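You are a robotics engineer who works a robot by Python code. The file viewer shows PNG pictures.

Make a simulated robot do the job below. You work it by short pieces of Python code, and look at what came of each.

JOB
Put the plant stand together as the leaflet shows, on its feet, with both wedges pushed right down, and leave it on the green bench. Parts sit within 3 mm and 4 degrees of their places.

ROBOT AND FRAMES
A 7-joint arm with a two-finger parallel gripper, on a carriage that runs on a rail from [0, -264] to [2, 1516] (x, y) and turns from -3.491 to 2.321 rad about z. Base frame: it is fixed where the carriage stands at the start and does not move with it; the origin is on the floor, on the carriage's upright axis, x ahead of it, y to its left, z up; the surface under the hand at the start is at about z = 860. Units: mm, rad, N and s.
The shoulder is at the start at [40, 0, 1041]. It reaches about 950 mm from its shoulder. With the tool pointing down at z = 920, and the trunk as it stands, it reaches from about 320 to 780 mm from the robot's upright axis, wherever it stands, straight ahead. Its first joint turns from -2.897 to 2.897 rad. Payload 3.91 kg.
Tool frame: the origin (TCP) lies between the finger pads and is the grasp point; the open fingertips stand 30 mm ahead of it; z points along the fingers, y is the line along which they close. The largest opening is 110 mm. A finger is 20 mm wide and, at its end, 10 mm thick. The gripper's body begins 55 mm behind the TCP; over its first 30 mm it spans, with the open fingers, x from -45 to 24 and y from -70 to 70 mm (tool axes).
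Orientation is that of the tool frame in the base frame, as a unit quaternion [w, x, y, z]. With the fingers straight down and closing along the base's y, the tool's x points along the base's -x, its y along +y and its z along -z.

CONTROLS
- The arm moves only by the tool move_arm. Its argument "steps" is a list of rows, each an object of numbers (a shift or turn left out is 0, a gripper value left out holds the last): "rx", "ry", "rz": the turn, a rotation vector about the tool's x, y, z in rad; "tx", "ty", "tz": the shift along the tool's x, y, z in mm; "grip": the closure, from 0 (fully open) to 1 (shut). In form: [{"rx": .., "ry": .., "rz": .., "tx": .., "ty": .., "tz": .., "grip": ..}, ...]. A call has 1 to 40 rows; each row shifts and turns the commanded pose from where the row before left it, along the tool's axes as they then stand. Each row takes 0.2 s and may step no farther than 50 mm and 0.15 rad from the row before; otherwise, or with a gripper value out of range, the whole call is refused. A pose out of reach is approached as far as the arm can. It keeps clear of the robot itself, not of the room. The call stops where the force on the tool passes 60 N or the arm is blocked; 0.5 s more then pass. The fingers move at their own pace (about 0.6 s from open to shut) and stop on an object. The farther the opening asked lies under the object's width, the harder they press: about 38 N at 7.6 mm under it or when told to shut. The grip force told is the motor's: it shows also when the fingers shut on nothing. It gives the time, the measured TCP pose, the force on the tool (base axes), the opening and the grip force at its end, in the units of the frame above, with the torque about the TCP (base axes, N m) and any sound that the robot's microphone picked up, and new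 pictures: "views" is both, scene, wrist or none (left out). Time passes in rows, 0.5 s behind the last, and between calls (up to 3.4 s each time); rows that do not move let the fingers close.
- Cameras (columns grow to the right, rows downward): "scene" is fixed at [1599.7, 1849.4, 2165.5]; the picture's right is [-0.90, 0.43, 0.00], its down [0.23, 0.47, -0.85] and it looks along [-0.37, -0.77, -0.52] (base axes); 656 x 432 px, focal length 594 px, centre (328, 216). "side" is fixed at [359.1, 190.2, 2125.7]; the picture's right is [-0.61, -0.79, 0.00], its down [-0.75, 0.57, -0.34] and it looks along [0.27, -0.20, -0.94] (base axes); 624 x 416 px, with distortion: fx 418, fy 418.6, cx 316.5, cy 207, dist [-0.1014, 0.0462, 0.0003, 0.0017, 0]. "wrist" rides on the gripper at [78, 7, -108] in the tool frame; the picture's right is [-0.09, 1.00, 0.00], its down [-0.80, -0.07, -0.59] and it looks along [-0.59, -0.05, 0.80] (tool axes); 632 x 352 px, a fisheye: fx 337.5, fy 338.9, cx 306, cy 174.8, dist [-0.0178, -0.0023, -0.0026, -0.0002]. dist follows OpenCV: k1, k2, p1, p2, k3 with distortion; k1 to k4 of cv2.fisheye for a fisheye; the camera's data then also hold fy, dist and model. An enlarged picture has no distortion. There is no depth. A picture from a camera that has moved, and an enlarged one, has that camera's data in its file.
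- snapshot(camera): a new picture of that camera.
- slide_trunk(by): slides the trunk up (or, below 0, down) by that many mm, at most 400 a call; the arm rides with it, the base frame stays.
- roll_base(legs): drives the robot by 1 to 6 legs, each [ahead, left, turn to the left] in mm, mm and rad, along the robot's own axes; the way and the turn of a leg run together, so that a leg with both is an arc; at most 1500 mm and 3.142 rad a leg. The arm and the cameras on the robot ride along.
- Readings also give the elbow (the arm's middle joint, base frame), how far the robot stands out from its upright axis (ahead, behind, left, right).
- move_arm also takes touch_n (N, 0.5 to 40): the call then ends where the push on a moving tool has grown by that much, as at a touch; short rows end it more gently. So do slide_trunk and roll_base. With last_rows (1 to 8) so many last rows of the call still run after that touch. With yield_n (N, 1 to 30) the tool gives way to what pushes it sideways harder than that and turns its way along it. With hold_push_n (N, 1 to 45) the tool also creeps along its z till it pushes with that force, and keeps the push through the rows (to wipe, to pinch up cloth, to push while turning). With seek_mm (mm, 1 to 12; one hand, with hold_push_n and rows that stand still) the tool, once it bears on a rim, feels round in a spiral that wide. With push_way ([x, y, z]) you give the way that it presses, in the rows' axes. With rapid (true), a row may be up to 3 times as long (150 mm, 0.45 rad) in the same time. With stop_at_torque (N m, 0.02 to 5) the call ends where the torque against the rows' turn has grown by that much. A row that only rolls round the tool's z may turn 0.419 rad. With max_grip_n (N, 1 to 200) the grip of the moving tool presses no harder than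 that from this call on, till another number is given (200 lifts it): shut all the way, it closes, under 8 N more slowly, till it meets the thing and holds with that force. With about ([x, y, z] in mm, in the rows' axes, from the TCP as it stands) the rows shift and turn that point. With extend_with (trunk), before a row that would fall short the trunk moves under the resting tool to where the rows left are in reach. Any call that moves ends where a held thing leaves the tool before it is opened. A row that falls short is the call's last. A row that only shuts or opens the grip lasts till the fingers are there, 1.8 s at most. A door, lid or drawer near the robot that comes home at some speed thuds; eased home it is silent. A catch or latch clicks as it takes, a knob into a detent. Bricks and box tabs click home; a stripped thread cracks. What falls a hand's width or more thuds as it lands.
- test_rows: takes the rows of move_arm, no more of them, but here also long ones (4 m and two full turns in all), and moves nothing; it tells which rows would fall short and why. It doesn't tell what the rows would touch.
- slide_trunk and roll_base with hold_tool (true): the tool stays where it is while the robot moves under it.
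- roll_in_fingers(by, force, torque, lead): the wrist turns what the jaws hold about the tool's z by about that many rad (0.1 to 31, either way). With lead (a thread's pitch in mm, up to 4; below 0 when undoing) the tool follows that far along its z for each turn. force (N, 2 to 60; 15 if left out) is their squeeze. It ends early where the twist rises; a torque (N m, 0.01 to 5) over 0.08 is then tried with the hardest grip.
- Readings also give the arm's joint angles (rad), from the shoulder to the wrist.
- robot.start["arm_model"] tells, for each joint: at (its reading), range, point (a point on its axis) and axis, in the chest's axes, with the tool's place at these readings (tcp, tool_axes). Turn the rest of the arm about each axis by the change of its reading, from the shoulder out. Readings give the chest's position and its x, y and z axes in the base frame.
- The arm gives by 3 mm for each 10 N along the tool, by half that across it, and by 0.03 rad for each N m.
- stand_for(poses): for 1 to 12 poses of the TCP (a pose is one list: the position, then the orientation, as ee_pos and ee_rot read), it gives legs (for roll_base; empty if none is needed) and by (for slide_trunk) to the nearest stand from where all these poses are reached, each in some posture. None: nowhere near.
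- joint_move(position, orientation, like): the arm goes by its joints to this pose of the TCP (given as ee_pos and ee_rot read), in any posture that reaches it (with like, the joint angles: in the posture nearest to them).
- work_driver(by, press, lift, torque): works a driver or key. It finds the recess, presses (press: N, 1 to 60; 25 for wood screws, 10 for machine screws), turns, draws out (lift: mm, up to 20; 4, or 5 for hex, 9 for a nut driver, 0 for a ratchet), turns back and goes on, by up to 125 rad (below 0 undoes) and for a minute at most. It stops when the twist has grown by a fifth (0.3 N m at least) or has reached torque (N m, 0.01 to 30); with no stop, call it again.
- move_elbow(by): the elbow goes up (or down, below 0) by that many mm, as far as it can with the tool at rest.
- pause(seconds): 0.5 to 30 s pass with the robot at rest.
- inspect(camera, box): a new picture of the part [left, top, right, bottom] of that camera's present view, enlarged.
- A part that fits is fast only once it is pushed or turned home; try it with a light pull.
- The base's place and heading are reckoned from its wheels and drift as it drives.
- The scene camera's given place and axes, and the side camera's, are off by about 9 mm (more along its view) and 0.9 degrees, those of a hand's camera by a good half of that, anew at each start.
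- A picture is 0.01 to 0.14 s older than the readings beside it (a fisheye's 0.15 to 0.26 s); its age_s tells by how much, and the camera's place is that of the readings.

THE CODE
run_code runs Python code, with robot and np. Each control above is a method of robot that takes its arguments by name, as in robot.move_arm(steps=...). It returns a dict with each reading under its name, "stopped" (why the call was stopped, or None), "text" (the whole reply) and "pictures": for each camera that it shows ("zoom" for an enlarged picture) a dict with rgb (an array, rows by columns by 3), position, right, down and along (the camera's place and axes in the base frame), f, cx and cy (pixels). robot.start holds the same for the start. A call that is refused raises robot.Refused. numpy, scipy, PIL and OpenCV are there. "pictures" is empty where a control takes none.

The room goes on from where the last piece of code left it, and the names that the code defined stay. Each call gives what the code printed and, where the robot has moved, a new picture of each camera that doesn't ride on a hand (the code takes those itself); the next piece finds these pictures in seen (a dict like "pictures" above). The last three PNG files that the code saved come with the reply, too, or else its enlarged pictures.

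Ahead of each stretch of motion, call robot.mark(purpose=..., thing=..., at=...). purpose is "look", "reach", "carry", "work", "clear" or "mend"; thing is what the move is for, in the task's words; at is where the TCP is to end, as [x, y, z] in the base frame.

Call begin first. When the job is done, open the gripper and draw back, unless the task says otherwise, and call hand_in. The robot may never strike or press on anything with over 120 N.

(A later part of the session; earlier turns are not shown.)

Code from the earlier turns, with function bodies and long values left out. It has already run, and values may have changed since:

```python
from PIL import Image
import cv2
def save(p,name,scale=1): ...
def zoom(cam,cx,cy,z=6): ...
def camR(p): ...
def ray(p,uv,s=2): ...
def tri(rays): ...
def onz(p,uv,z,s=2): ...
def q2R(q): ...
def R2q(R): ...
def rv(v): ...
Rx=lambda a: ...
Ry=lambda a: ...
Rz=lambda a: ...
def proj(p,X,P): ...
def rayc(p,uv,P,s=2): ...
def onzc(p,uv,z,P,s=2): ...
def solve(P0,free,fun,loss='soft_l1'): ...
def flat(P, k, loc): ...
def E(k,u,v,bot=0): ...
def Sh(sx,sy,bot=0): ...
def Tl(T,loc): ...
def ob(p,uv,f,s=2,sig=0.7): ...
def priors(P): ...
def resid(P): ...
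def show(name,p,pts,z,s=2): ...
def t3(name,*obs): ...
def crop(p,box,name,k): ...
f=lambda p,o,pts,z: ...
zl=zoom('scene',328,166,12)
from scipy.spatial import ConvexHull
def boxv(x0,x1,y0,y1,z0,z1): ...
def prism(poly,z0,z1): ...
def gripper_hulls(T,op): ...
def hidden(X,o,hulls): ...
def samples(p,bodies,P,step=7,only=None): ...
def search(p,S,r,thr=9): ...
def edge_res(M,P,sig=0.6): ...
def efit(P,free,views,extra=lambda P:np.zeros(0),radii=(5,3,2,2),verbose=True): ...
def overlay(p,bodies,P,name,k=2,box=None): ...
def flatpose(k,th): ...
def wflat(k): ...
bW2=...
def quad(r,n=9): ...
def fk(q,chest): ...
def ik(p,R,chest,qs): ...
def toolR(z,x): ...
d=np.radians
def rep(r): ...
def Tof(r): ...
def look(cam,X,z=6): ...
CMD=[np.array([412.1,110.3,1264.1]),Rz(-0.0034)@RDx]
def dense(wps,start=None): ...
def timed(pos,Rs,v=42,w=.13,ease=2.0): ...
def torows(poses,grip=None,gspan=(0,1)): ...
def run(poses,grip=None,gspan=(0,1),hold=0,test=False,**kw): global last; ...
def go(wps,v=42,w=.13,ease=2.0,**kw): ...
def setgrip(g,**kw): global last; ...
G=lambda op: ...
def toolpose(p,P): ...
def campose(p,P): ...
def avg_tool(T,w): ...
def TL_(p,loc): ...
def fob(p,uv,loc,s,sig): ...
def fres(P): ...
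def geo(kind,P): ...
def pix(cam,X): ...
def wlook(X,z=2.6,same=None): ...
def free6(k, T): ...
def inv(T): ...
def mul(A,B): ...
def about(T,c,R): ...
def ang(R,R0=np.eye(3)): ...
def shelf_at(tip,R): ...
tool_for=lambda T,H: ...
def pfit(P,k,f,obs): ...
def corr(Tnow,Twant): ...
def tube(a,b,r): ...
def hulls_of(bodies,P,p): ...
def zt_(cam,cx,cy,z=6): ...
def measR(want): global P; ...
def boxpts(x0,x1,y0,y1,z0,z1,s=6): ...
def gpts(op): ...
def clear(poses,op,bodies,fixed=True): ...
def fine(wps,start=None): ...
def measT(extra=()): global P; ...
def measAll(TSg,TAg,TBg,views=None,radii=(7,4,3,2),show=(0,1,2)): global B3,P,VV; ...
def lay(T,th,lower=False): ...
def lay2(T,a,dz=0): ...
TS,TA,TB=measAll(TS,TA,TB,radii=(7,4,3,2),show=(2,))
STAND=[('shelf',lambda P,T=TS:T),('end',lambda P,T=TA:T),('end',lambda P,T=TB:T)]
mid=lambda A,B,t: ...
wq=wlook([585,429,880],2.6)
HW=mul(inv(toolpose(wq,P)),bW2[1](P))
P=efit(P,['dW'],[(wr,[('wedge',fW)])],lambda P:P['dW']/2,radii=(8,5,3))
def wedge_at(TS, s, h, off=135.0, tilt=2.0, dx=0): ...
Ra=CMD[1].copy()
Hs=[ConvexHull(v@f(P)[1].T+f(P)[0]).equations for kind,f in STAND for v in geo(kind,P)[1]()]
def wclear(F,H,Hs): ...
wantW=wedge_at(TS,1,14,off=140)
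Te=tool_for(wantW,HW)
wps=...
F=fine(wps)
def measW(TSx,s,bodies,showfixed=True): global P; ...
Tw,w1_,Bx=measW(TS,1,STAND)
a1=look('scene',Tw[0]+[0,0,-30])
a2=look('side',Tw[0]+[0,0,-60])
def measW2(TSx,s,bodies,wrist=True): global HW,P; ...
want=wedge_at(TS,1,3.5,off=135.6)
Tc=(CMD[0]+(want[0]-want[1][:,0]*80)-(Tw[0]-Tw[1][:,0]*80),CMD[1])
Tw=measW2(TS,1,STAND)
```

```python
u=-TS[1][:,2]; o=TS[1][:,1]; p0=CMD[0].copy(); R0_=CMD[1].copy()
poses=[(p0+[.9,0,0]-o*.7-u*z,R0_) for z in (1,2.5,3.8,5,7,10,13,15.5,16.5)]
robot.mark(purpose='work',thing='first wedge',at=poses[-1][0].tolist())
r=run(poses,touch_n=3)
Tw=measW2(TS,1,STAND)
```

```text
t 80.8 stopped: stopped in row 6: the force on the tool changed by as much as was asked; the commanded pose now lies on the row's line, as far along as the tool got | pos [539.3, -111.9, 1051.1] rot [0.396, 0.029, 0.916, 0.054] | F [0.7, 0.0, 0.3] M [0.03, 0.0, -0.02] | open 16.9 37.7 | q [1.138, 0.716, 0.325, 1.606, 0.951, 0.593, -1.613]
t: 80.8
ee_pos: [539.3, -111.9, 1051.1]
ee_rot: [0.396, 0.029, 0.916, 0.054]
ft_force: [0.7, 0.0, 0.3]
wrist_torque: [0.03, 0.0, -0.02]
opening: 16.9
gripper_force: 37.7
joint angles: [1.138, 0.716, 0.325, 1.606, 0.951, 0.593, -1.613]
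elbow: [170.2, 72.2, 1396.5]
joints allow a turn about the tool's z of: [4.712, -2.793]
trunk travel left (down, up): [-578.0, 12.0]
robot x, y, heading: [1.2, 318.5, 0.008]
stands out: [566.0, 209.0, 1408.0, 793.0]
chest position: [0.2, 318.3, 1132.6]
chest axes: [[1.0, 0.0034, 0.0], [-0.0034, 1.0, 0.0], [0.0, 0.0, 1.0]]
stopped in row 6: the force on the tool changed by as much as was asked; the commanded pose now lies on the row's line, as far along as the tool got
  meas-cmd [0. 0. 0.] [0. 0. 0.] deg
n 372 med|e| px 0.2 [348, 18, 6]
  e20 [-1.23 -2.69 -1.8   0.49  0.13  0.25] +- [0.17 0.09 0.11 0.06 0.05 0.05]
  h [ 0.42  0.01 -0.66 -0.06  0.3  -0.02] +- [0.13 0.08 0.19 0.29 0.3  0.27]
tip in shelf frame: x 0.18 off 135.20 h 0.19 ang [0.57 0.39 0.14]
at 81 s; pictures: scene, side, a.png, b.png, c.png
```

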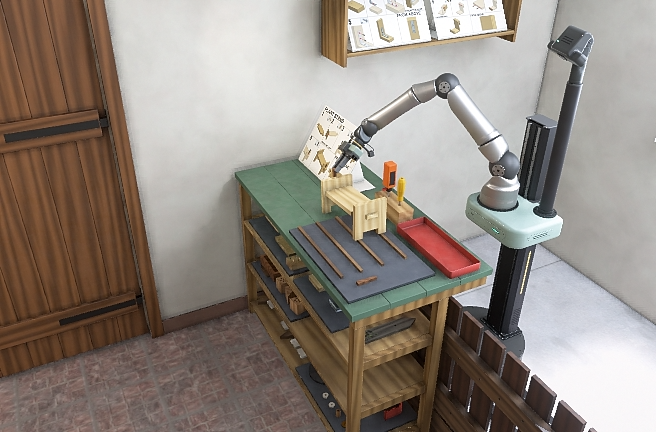

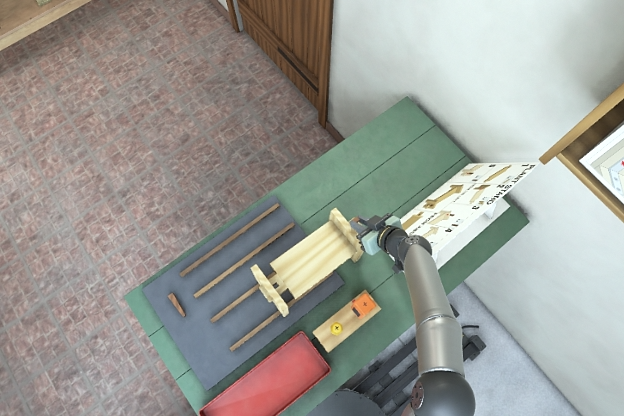

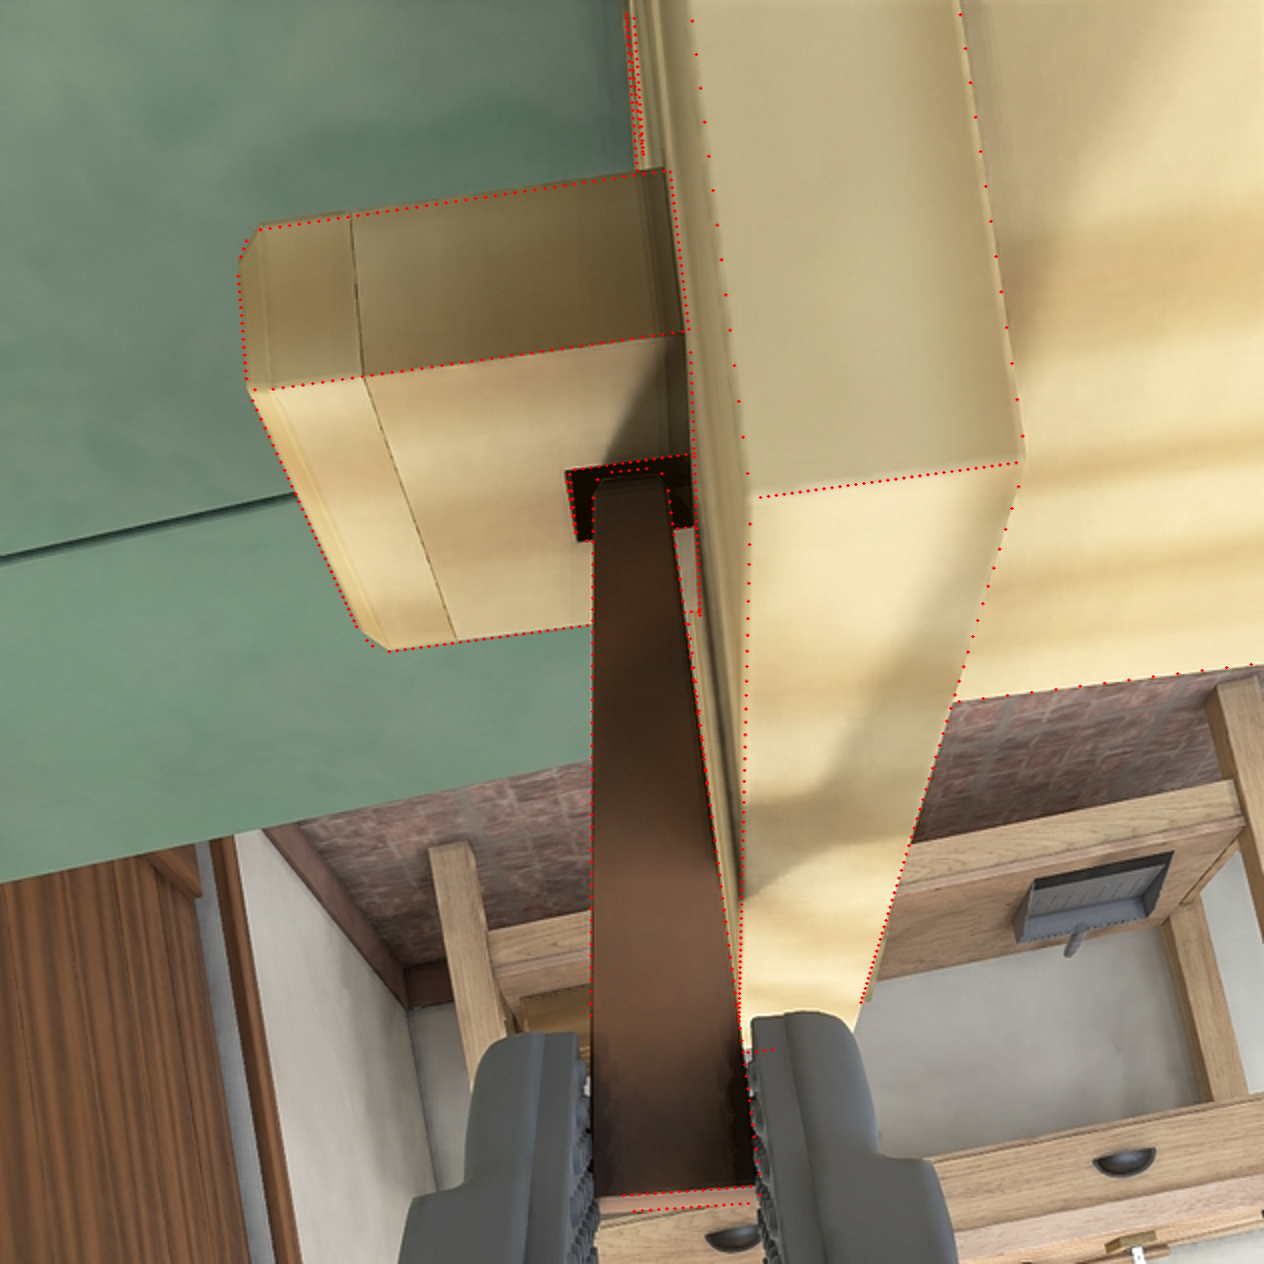

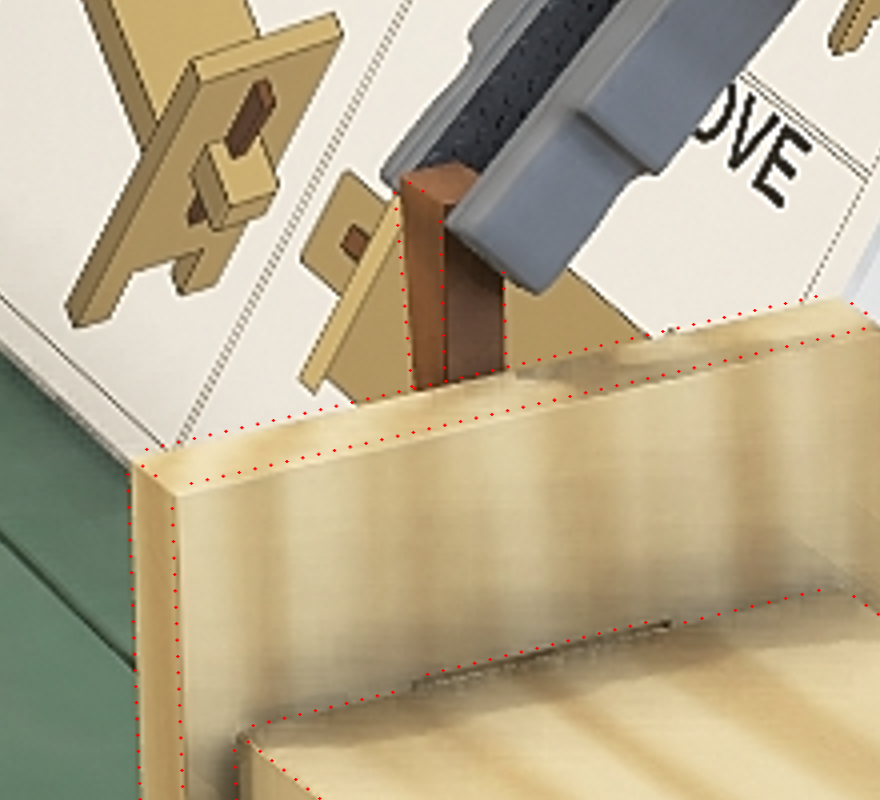

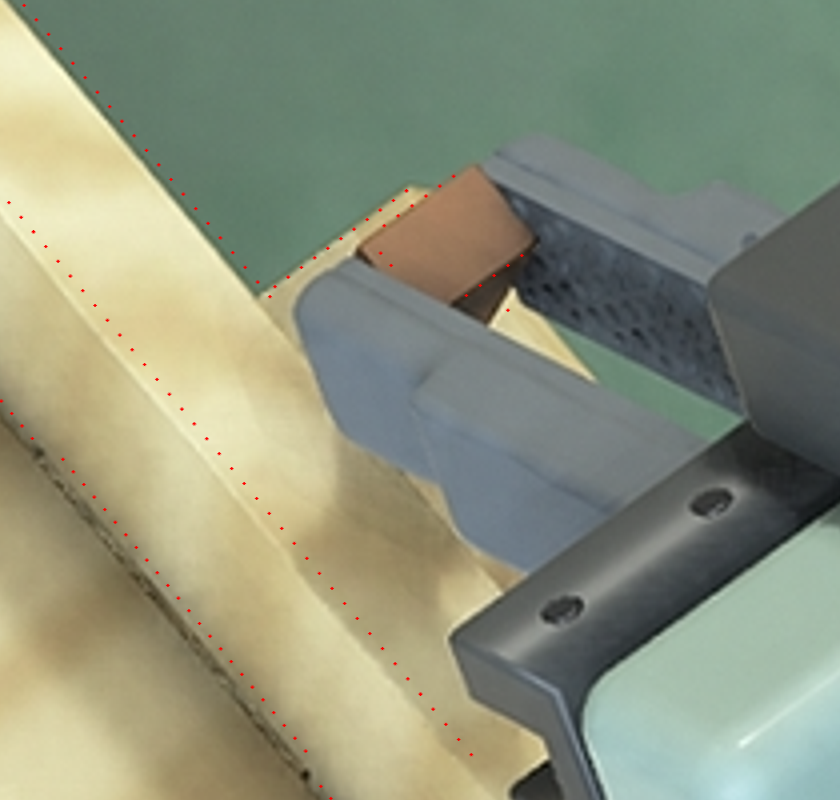

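```python
TS,TA,TB=measAll(TS,TA,TB,radii=(5,3,2),show=())
STAND=[('shelf',lambda P,T=TS:T),('end',lambda P,T=TA:T),('end',lambda P,T=TB:T)]
hole=TS[0]+TS[1]@[0,135,-9]
w=wlook(hole+[0,0,5],2.6); ep=w['ep']; fW=lambda P,w=w: mul(toolpose(w,P),HW); Bx=STAND+[('wedge',fW)]
P=efit(P,[ep],[(w,Bx,[0,1,2])],lambda P:quad(P[ep]/[3,3,3,.4,.4,.4]),radii=(20,12,6,3,2))
print(toolpose(w,P)[0],CMD[0])
wz=wlook(hole+[0,0,3],6,same=w)
def bright(p,g=0.5):
    q=dict(p); q['rgb']=(255*(p['rgb']/255.)**g).astype(np.uint8); q.pop('g',None); return q
save(bright(wz),'a.png',2); overlay(bright(wz),Bx,P,'b.png')
Tw=fW(P); print(mul(inv(TS),(Tw[0]-Tw[1][:,0]*P['WL'],Tw[1]))[0])
```

```text
A in shelf [ -0.  119.3  -0.4] [-0.64  0.12 -0.08] at [561.2 -85.5 952.4] feet edge [561.3 -69.1 859. ]
B in shelf [  -0.4 -151.8   -0. ] [-2.16  0.13 -0.42] at [561.2 184.6 976.2] feet edge [561.3 198.4 882.4]
shelf [561.3  33.3 962.7] [ 5.13  0.05 -0.07] nudges [-0.   0.9  0.  -0.   0.  -0. ] [-0.   1.1 -0.  -0.7  0.  -0.1] [ 0.   1.1 -0.1 -0.6  0.  -0. ]
n 259 med|e| px 0.19 [259]
  e21 [-2.12 -1.02 -1.08  0.19  0.14  0.16] +- [0.18 0.09 0.13 0.05 0.05 0.05]
[ 536.99 -113.1  1049.79] [ 539.3 -111.9 1051.1]
[ -0.67 134.89  -9.55]
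at 81 s; pictures: a.png, b.png
```

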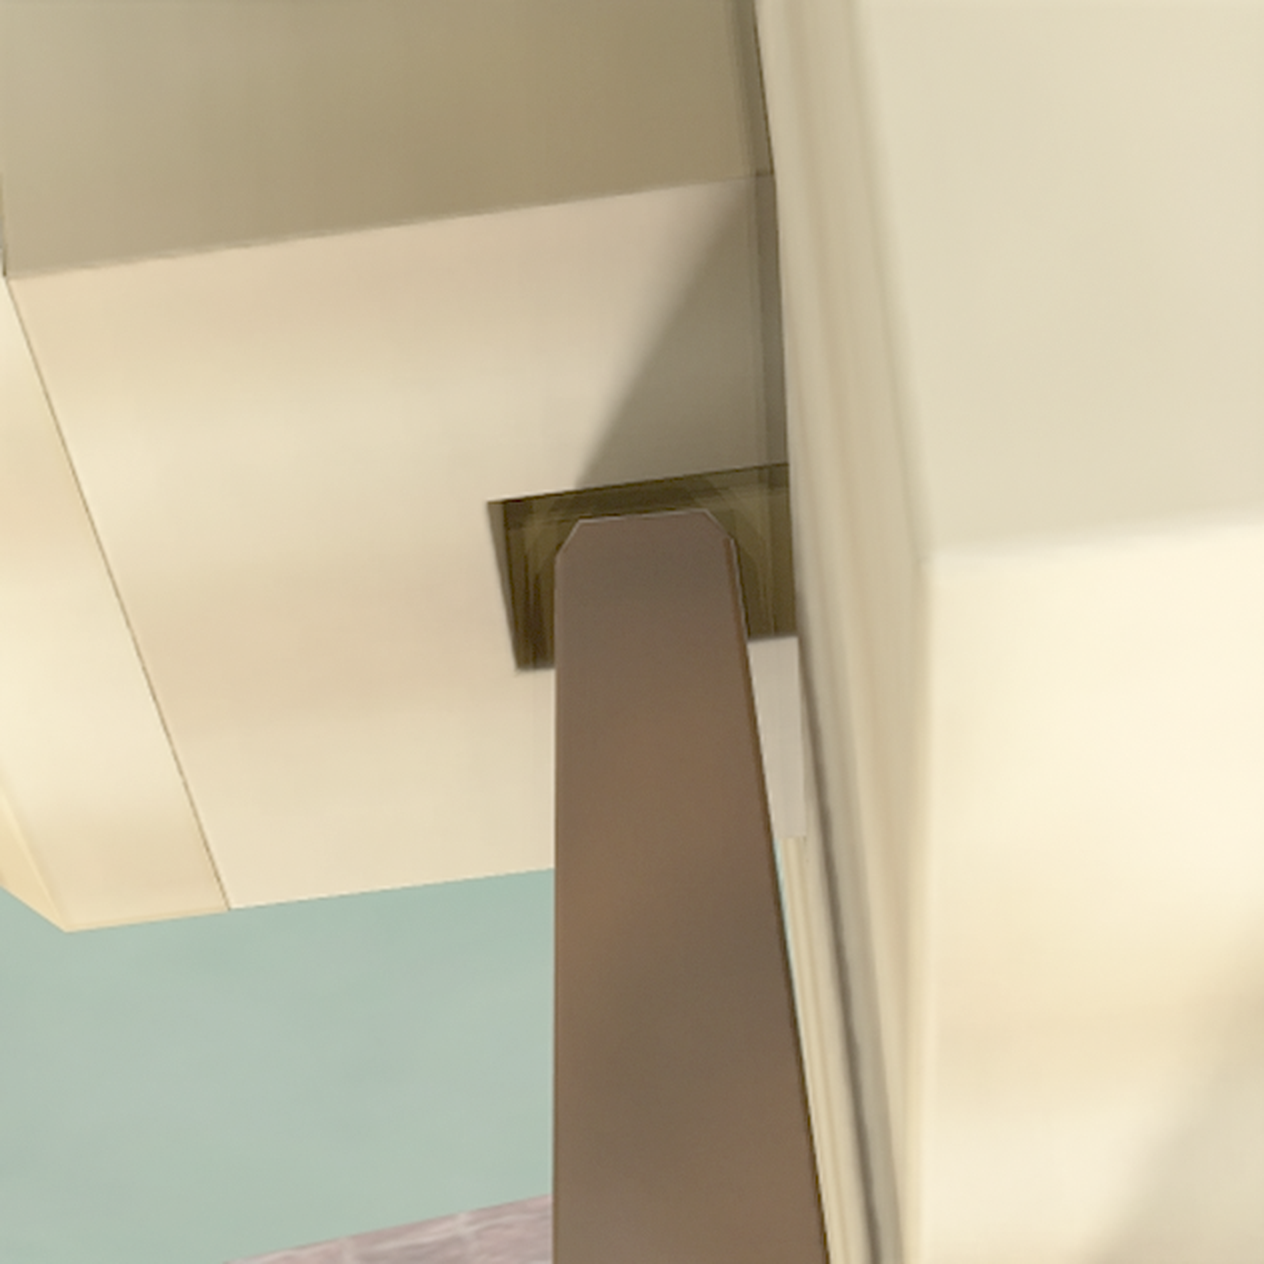

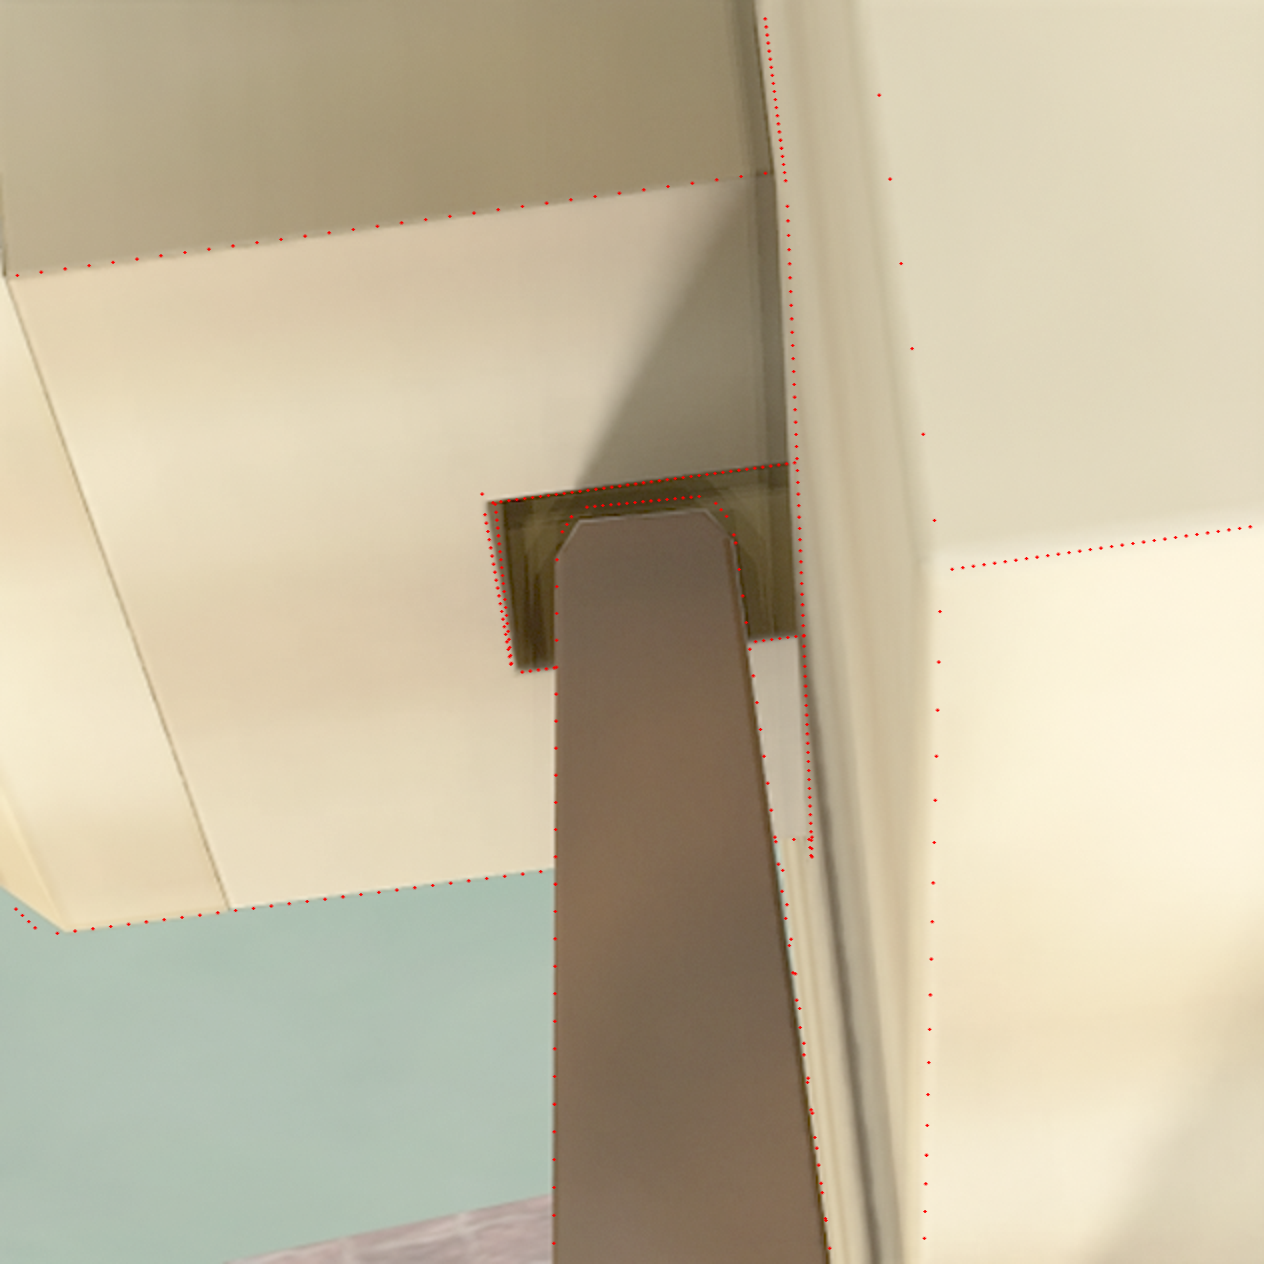

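```python
def measW3(TSx,s,bodies,H0,show=True):
    global P,HW
    hole=TSx[0]+TSx[1]@[0,s*135,-9]
    w=bright(wlook(hole+[0,0,12],2.6),.6); ep=w['ep']; P['h']=np.zeros(6); wz=bright(wlook(hole+[0,0,3],6,same=w),.5); wz['soft']=3
    fW=lambda P,w=w,H=H0: mul(toolpose(w,P),(H[0]+P['h'][:3],rv(d(P['h'][3:]))@H[1])); Bx=bodies+[('wedge',fW)]
    P=efit(P,[ep],[(w,Bx,[0,1,2])],lambda P:quad(P[ep]/[3,3,3,.4,.4,.4]),radii=(20,12,6,3),verbose=False)
    Tw=fW(P); a1=look('scene',Tw[0]+[0,0,-40]); a2=look('side',Tw[0]+[0,0,-60])
    for a in (a1,a2): a.pop('elbow'); a['op']=a['op']+1
    P=efit(P,[ep,'h'],[(w,Bx),(wz,Bx,[0,3]),(a1,Bx,[3]),(a2,Bx,[3])],lambda P:np.r_[quad(P[ep]/[3,3,3,.4,.4,.4]),quad(P['h']/[.6,.4,.6,.6,.6,.6])],radii=(3,2,2))
    Tw=fW(P); HW=mul(inv(toolpose(w,P)),Tw)
    tipl=mul(inv(TSx),(Tw[0]-Tw[1][:,0]*P['WL'],Tw[1]))[0]; print('tip in shelf frame: x %.2f off %.2f h %.2f'%(tipl[0],s*tipl[1],-tipl[2]-8.7),'ang',ang(Tw[1],wedge_at(TSx,s,0)[1]))
    if show: overlay(wz,Bx,P,'a.png'); overlay(a1,Bx,P,'b.png',5,(250,130,420,300)); overlay(a2,Bx,P,'c.png',6,(240,130,380,270))
    return Tw
HW0=mul(inv(toolpose(wq,P)),bW2[1](P))
Tw=measW3(TS,1,STAND,HW0)
```

```text
n 484 med|e| px 0.18 [310, 149, 18, 7]
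  e22 [-2.19 -0.85 -1.16  0.13  0.04 -0.02] +- [0.16 0.11 0.15 0.06 0.07 0.06]
  h [-0.05 -0.14 -0.14  0.18  0.28  0.22] +- [0.12 0.09 0.18 0.39 0.15 0.35]
tip in shelf frame: x 0.57 off 135.03 h 0.61 ang [ 0.18  0.22 -0.55]
at 81 s; pictures: a.png, b.png, c.png
```

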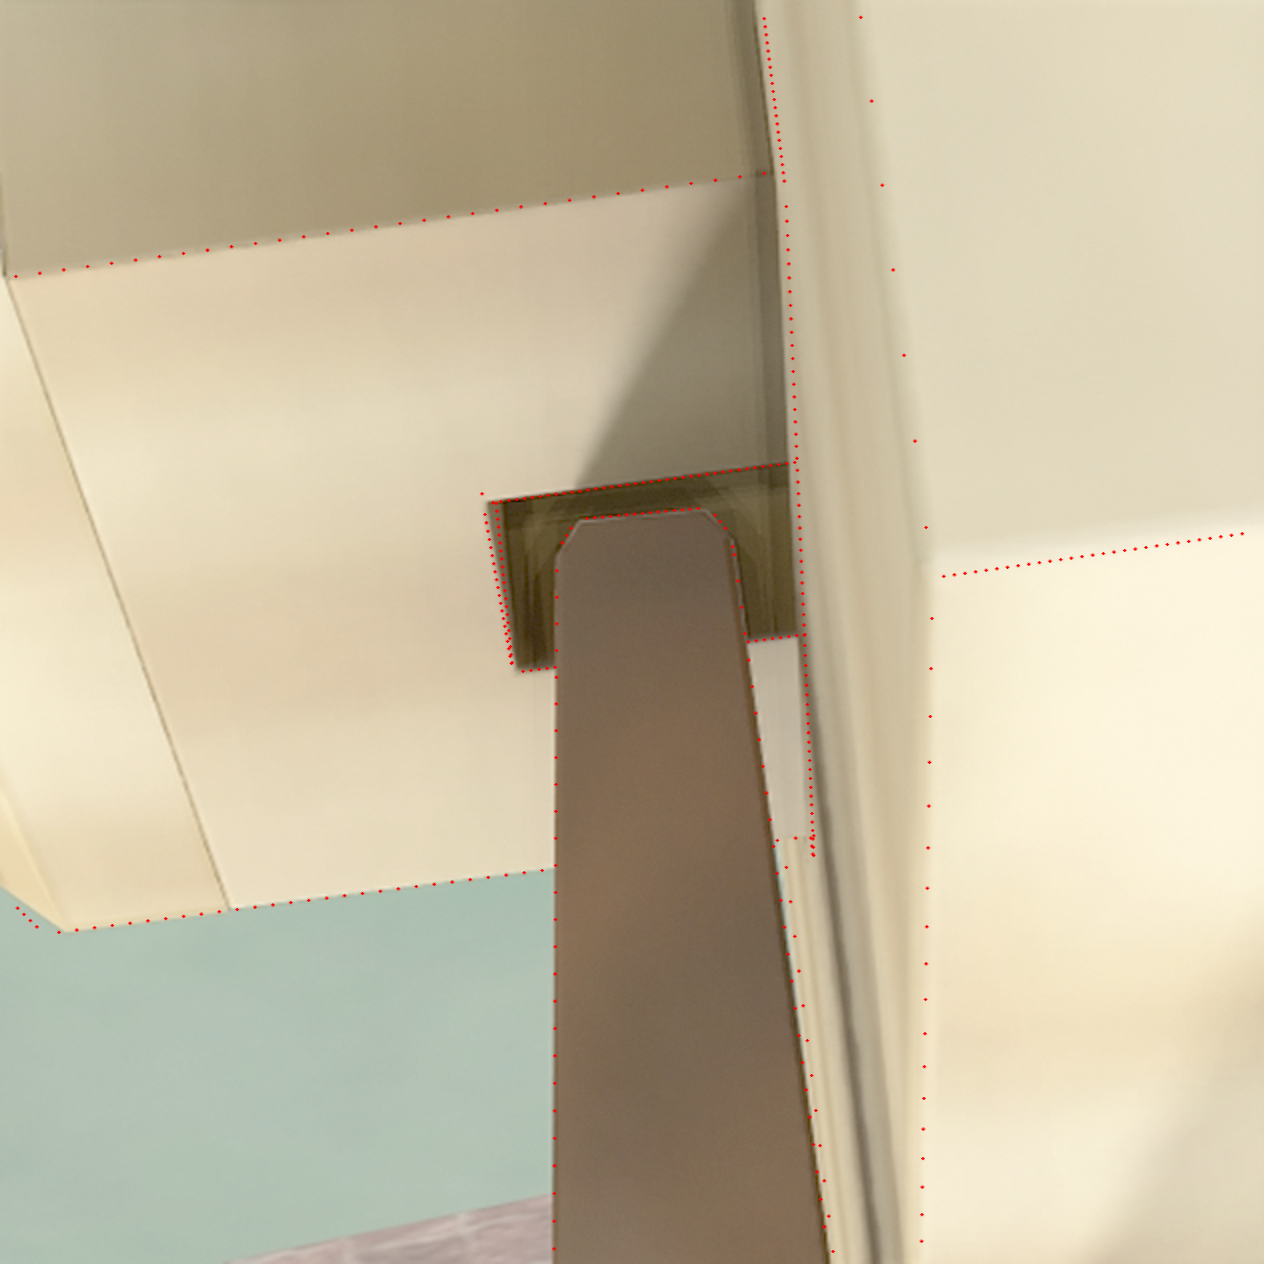

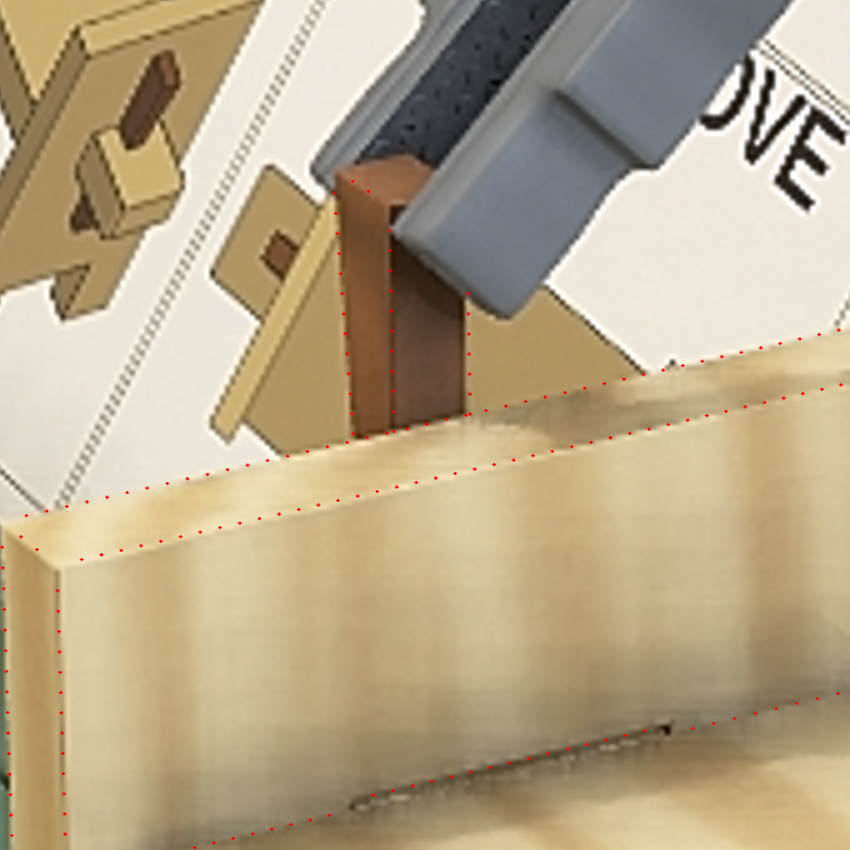

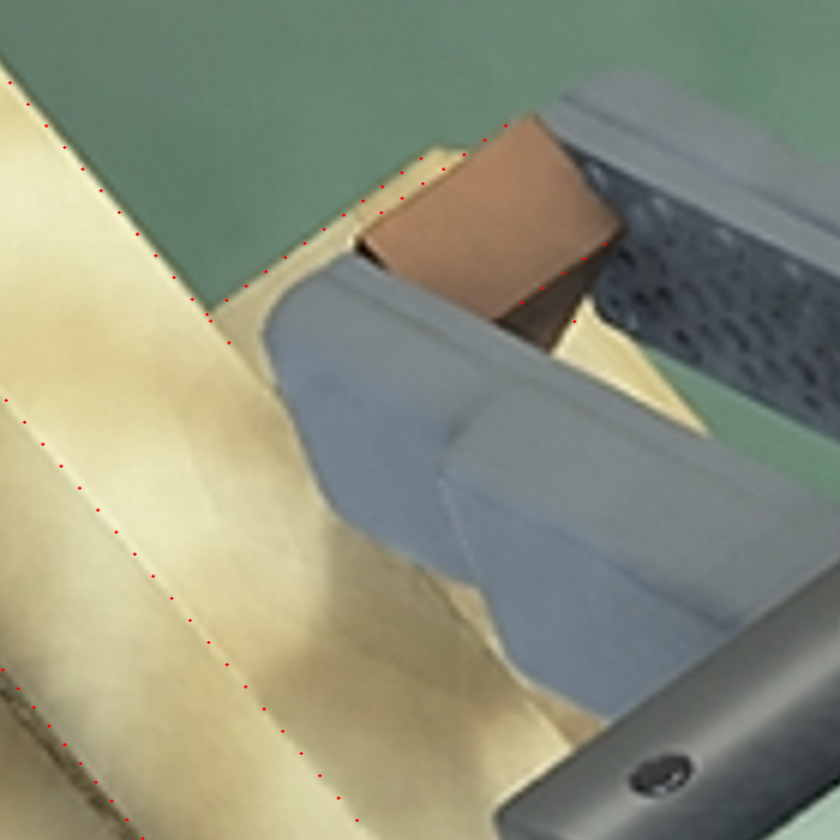

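```python
u=-TS[1][:,2]; o=TS[1][:,1]; p0=CMD[0].copy(); R0_=CMD[1].copy()
poses=[(p0+[-.85,0,0]+o*.3-u*z,R0_) for z in (-.2,0,.7,1.5,3,5,8,11,13)]
robot.mark(purpose='work',thing='first wedge',at=poses[-1][0].tolist())
r=run(poses,touch_n=3)
Tw=measW3(TS,1,STAND,HW)
```

```text
t 83.0 stopped: None | pos [538.6, -110.8, 1037.8] rot [0.395, 0.029, 0.917, 0.054] | F [0.6, -1.1, 0.2] M [0.02, 0.02, -0.01] | open 16.9 37.9 | q [1.145, 0.737, 0.339, 1.618, 0.965, 0.571, -1.644]
  meas-cmd [ 0.2  0.2 -0.3] [-0.    0.15  0.01] deg
n 419 med|e| px 0.14 [273, 125, 11, 10]
  e23 [-2.76  0.02  1.27  0.02  0.09  0.06] +- [0.18 0.1  0.14 0.06 0.06 0.07]
  h [-0.17 -0.04  0.32 -0.04  0.77  0.06] +- [0.12 0.08 0.2  0.41 0.36 0.37]
tip in shelf frame: x -1.29 off 133.64 h -10.45 ang [ 0.18  1.11 -0.4 ]
at 83 s; pictures: scene, side, a.png, b.png, c.png
```

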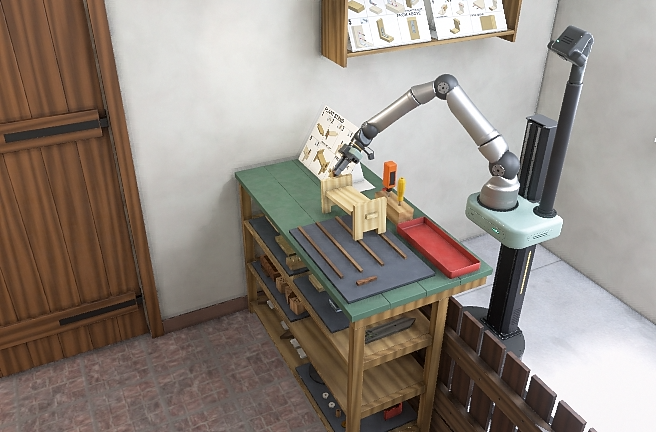

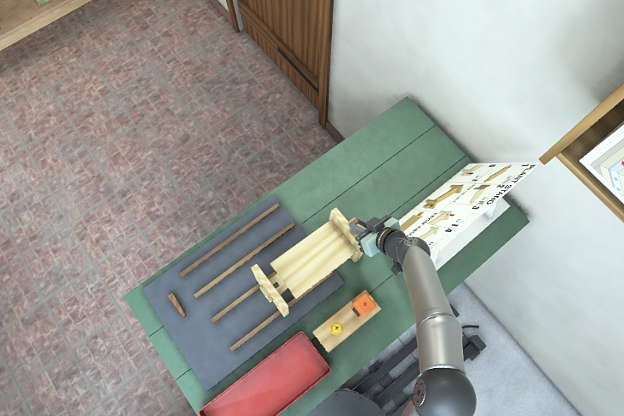

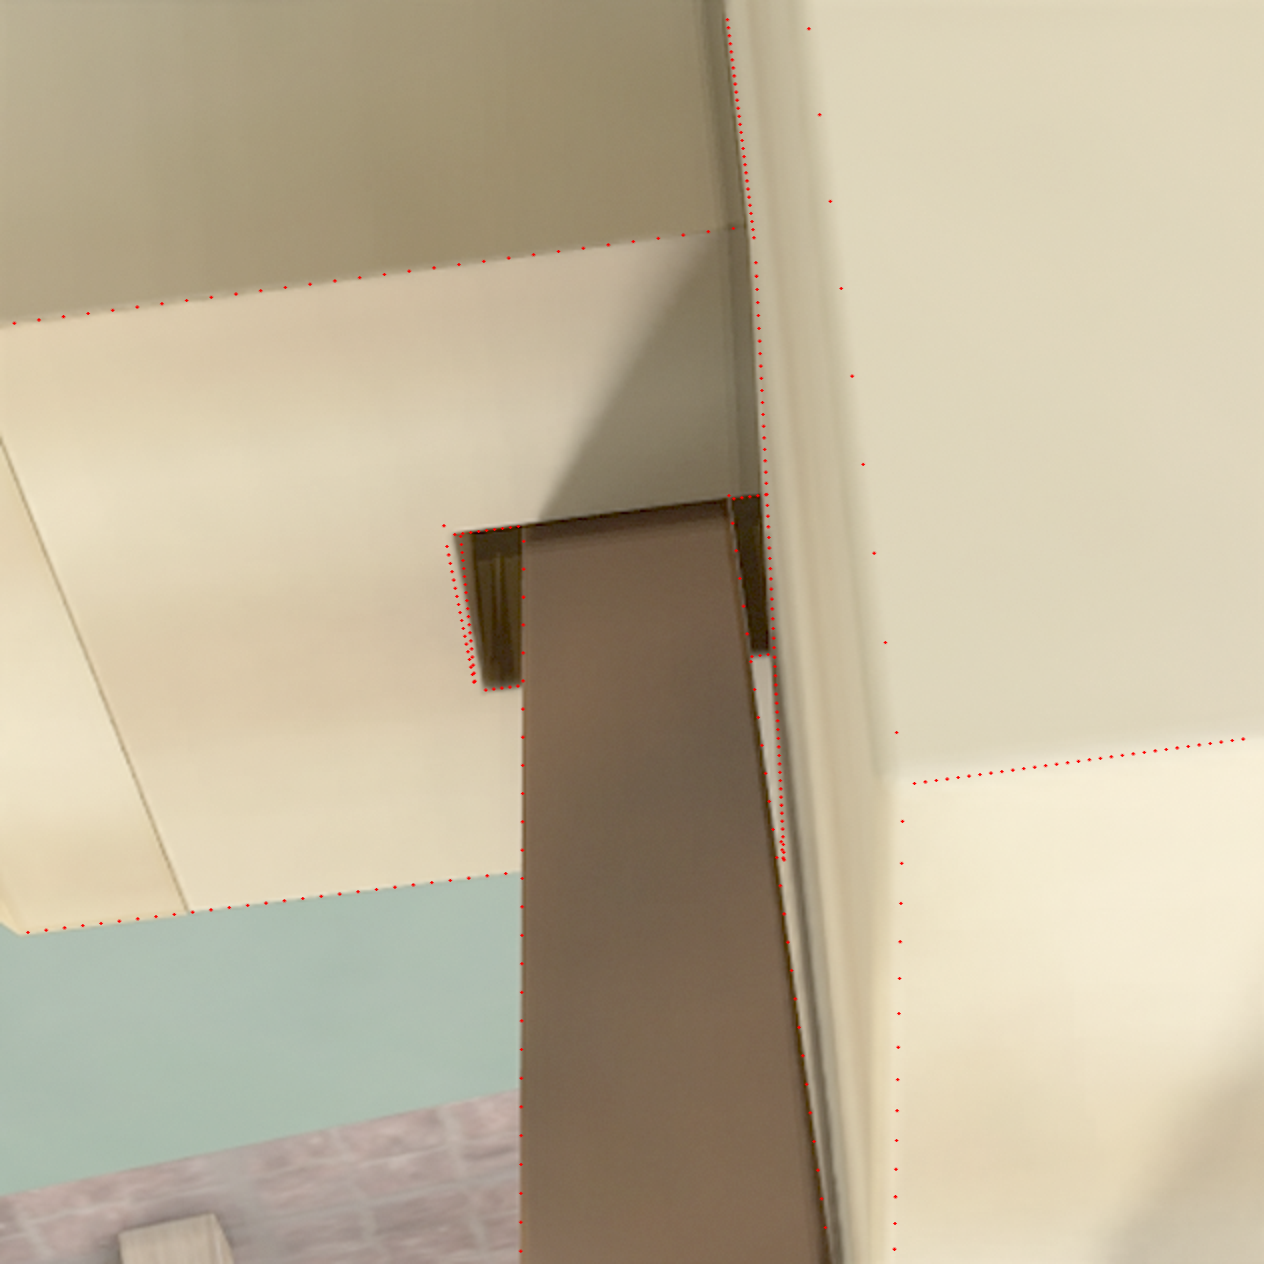

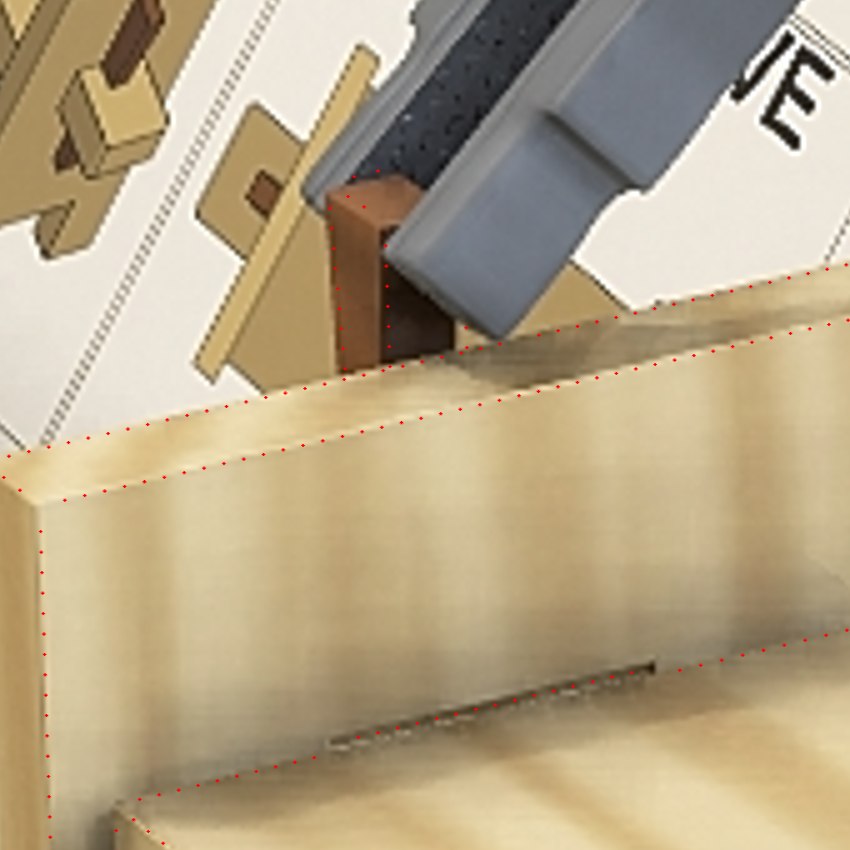

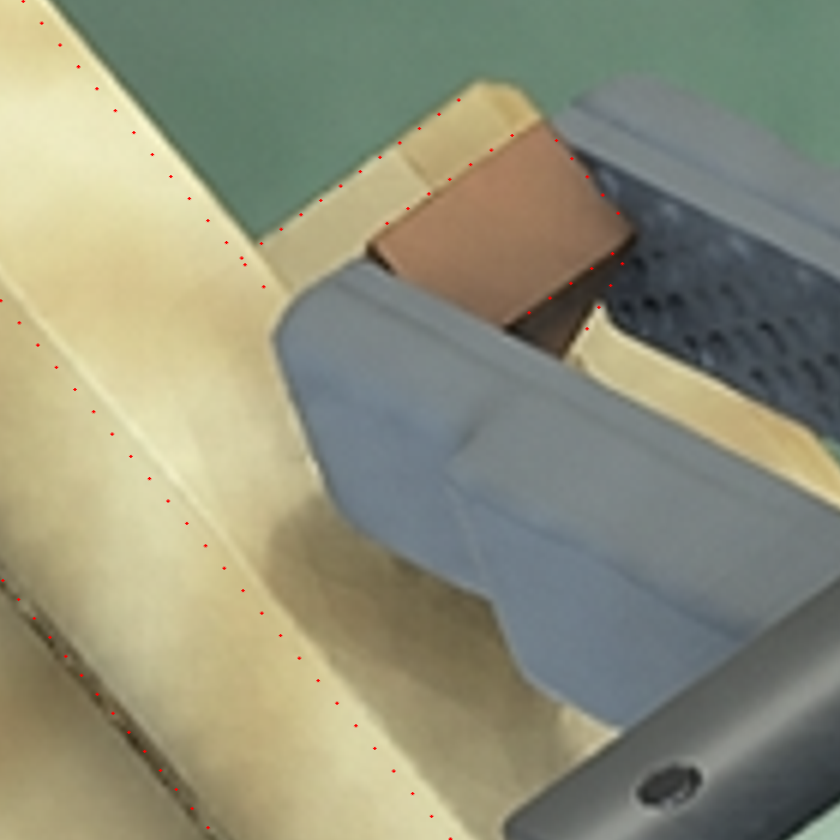

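```python
robot.mark(purpose='work',thing='first wedge',at=CMD[0].tolist())
r=setgrip(G(25)); print(r['text'][-200:])
TS,TA,TB=measAll(TS,TA,TB,radii=(5,3,2),show=())
STAND=[('shelf',lambda P,T=TS:T),('end',lambda P,T=TA:T),('end',lambda P,T=TB:T)]
hole=TS[0]+TS[1]@[0,135,-9]
w=bright(wlook(hole+[0,0,5],2.2),.6); ep=w['ep']
P=efit(P,[ep],[(w,STAND,[0,1,2])],lambda P:quad(P[ep]/[3,3,3,.4,.4,.4]),radii=(20,12,6,3,2))
fW=free6('dW',wedge_at(TS,1,-51,off=131.9,tilt=3.5)); Bx=STAND+[('wedge',fW)]
overlay(w,Bx,P,'a.png')
```

```text
t 83.5 stopped: None | pos [538.7, -110.7, 1037.8] rot [0.395, 0.029, 0.917, 0.053] | F [-0.1, 0.2, -0.2] M [0.04, -0.02, 0.02] | open 24.4 0.0 | q [1.145, 0.737, 0.339, 1.618, 0.965, 0.571, -1.644]
.0, 12.0]
robot x, y, heading: [1.2, 318.5, 0.008]
stands out: [565.0, 209.0, 1408.0, 793.0]
chest position: [0.3, 318.3, 1132.7]
chest axes: [[1.0, 0.0034, 0.0], [-0.0034, 1.0, 0.0], [0.0, 0.0, 1.0]]
A in shelf [ -0.3 119.2  -0.5] [ 0.01  0.13 -0.01] at [561.2 -86.5 952.4] feet edge [561.3 -69.1 859.2]
B in shelf [  -0.4 -151.7   -0.2] [-1.4   0.14 -0.37] at [561.2 183.3 976.3] feet edge [561.3 198.4 882.7]
shelf [561.5  32.2 962.6] [ 5.14  0.04 -0.02] nudges [ 0.2 -1.1 -0.1  0.  -0.   0.1] [ 0.  -1.   0.   0.7 -0.  -0. ] [-0.  -1.3  0.1  0.8 -0.   0. ]
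n 215 med|e| px 0.2 [215]
  e24 [-1.84 -0.6  -1.39  0.17  0.06  0.26] +- [0.28 0.1  0.18 0.07 0.08 0.07]
at 84 s; pictures: scene, side, a.png
```

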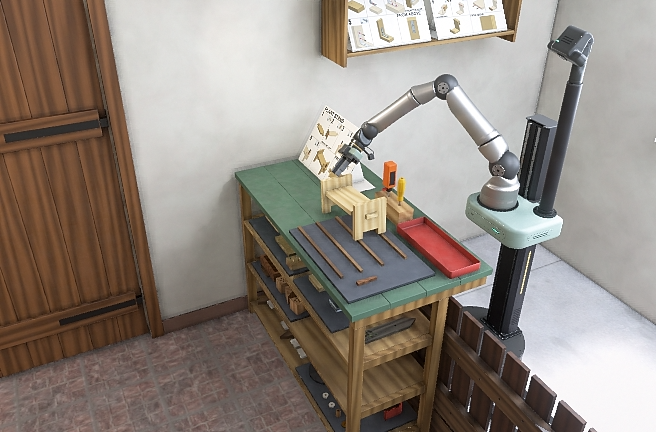

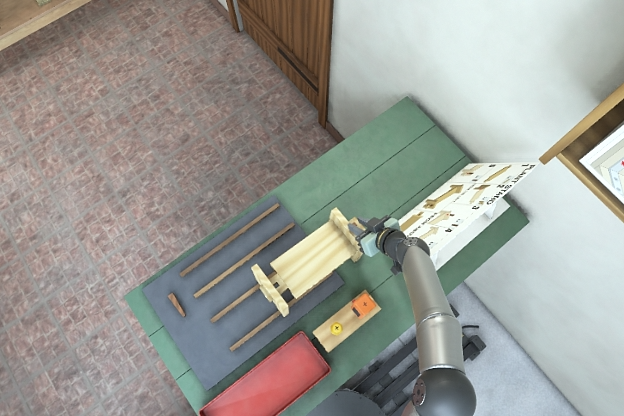

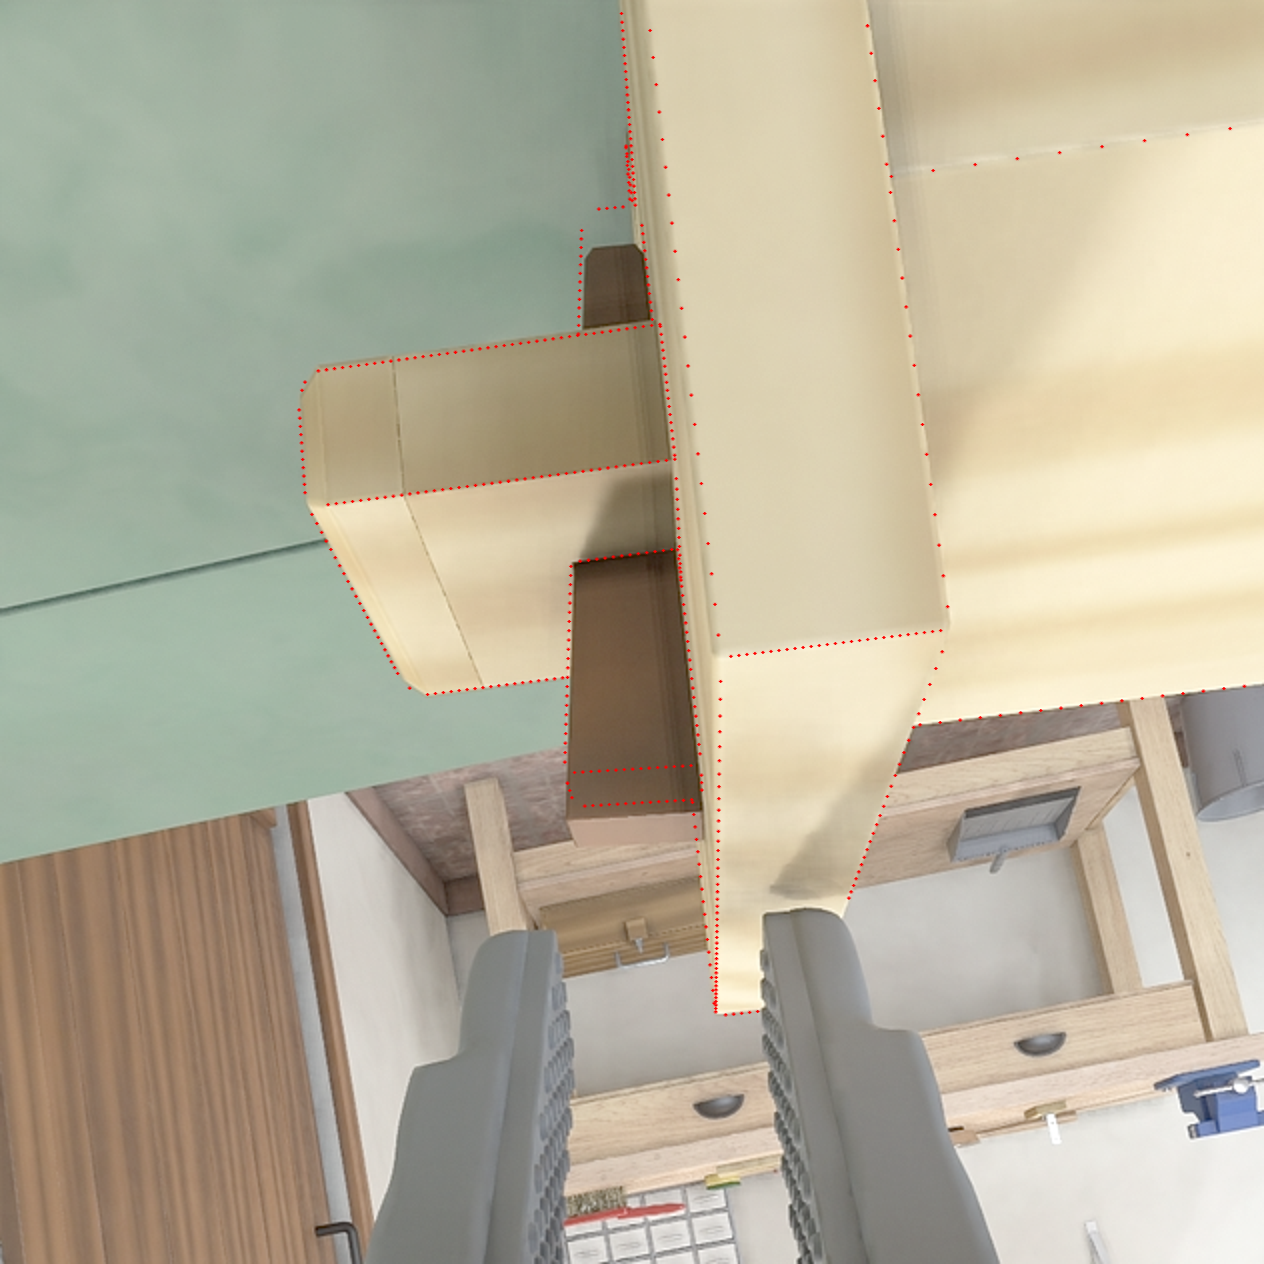

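```python
def measDepth(TSx,s,bodies,views,h0):
    global P
    fW=free6('dW',wedge_at(TSx,s,h0,off=132.1,tilt=3.5)); Bx=bodies+[('wedge',fW)]
    P=efit(P,['dW'],[(v,Bx,[len(bodies)]) for v in views],lambda P:quad(P['dW']/[.4,1,6,1,1,1]),radii=(8,5,3,2),verbose=False)
    Tw=fW(P); hl=mul(inv(TSx),Tw)[0]; print('head over tenon top %.2f  x %.2f off %.2f'%(-hl[2]-8.7,hl[0],s*hl[1]),'ang to upright',ang(Tw[1],wedge_at(TSx,s,0,tilt=0)[1])); return Tw,Bx
Tw,Bx=measDepth(TS,1,STAND,[w],-45); overlay(w,Bx,P,'a.png')
# leaflet, flattened
C=np.array([[507.8,-590,862.2],[502.7,-169.7,859.7],[354.8,-173.1,1121.3],[357.6,-587.3,1123.8]])
zl['cam']='scene'; src=proj(zl,C,P).astype(np.float32)-.5; k=7
Hh=cv2.getPerspectiveTransform(src,np.float32([[0,300*k],[420*k,300*k],[420*k,0],[0,0]]))
flat_=cv2.warpPerspective(zl['rgb'],Hh,(420*k,300*k),flags=cv2.INTER_CUBIC)
Image.fromarray(flat_).crop((105*k,150*k,280*k,300*k)).save('b.png')
```

```text
head over tenon top 35.08  x -0.14 off 137.11 ang to upright [3.67 0.39 0.23]
at 84 s; pictures: a.png, b.png
```

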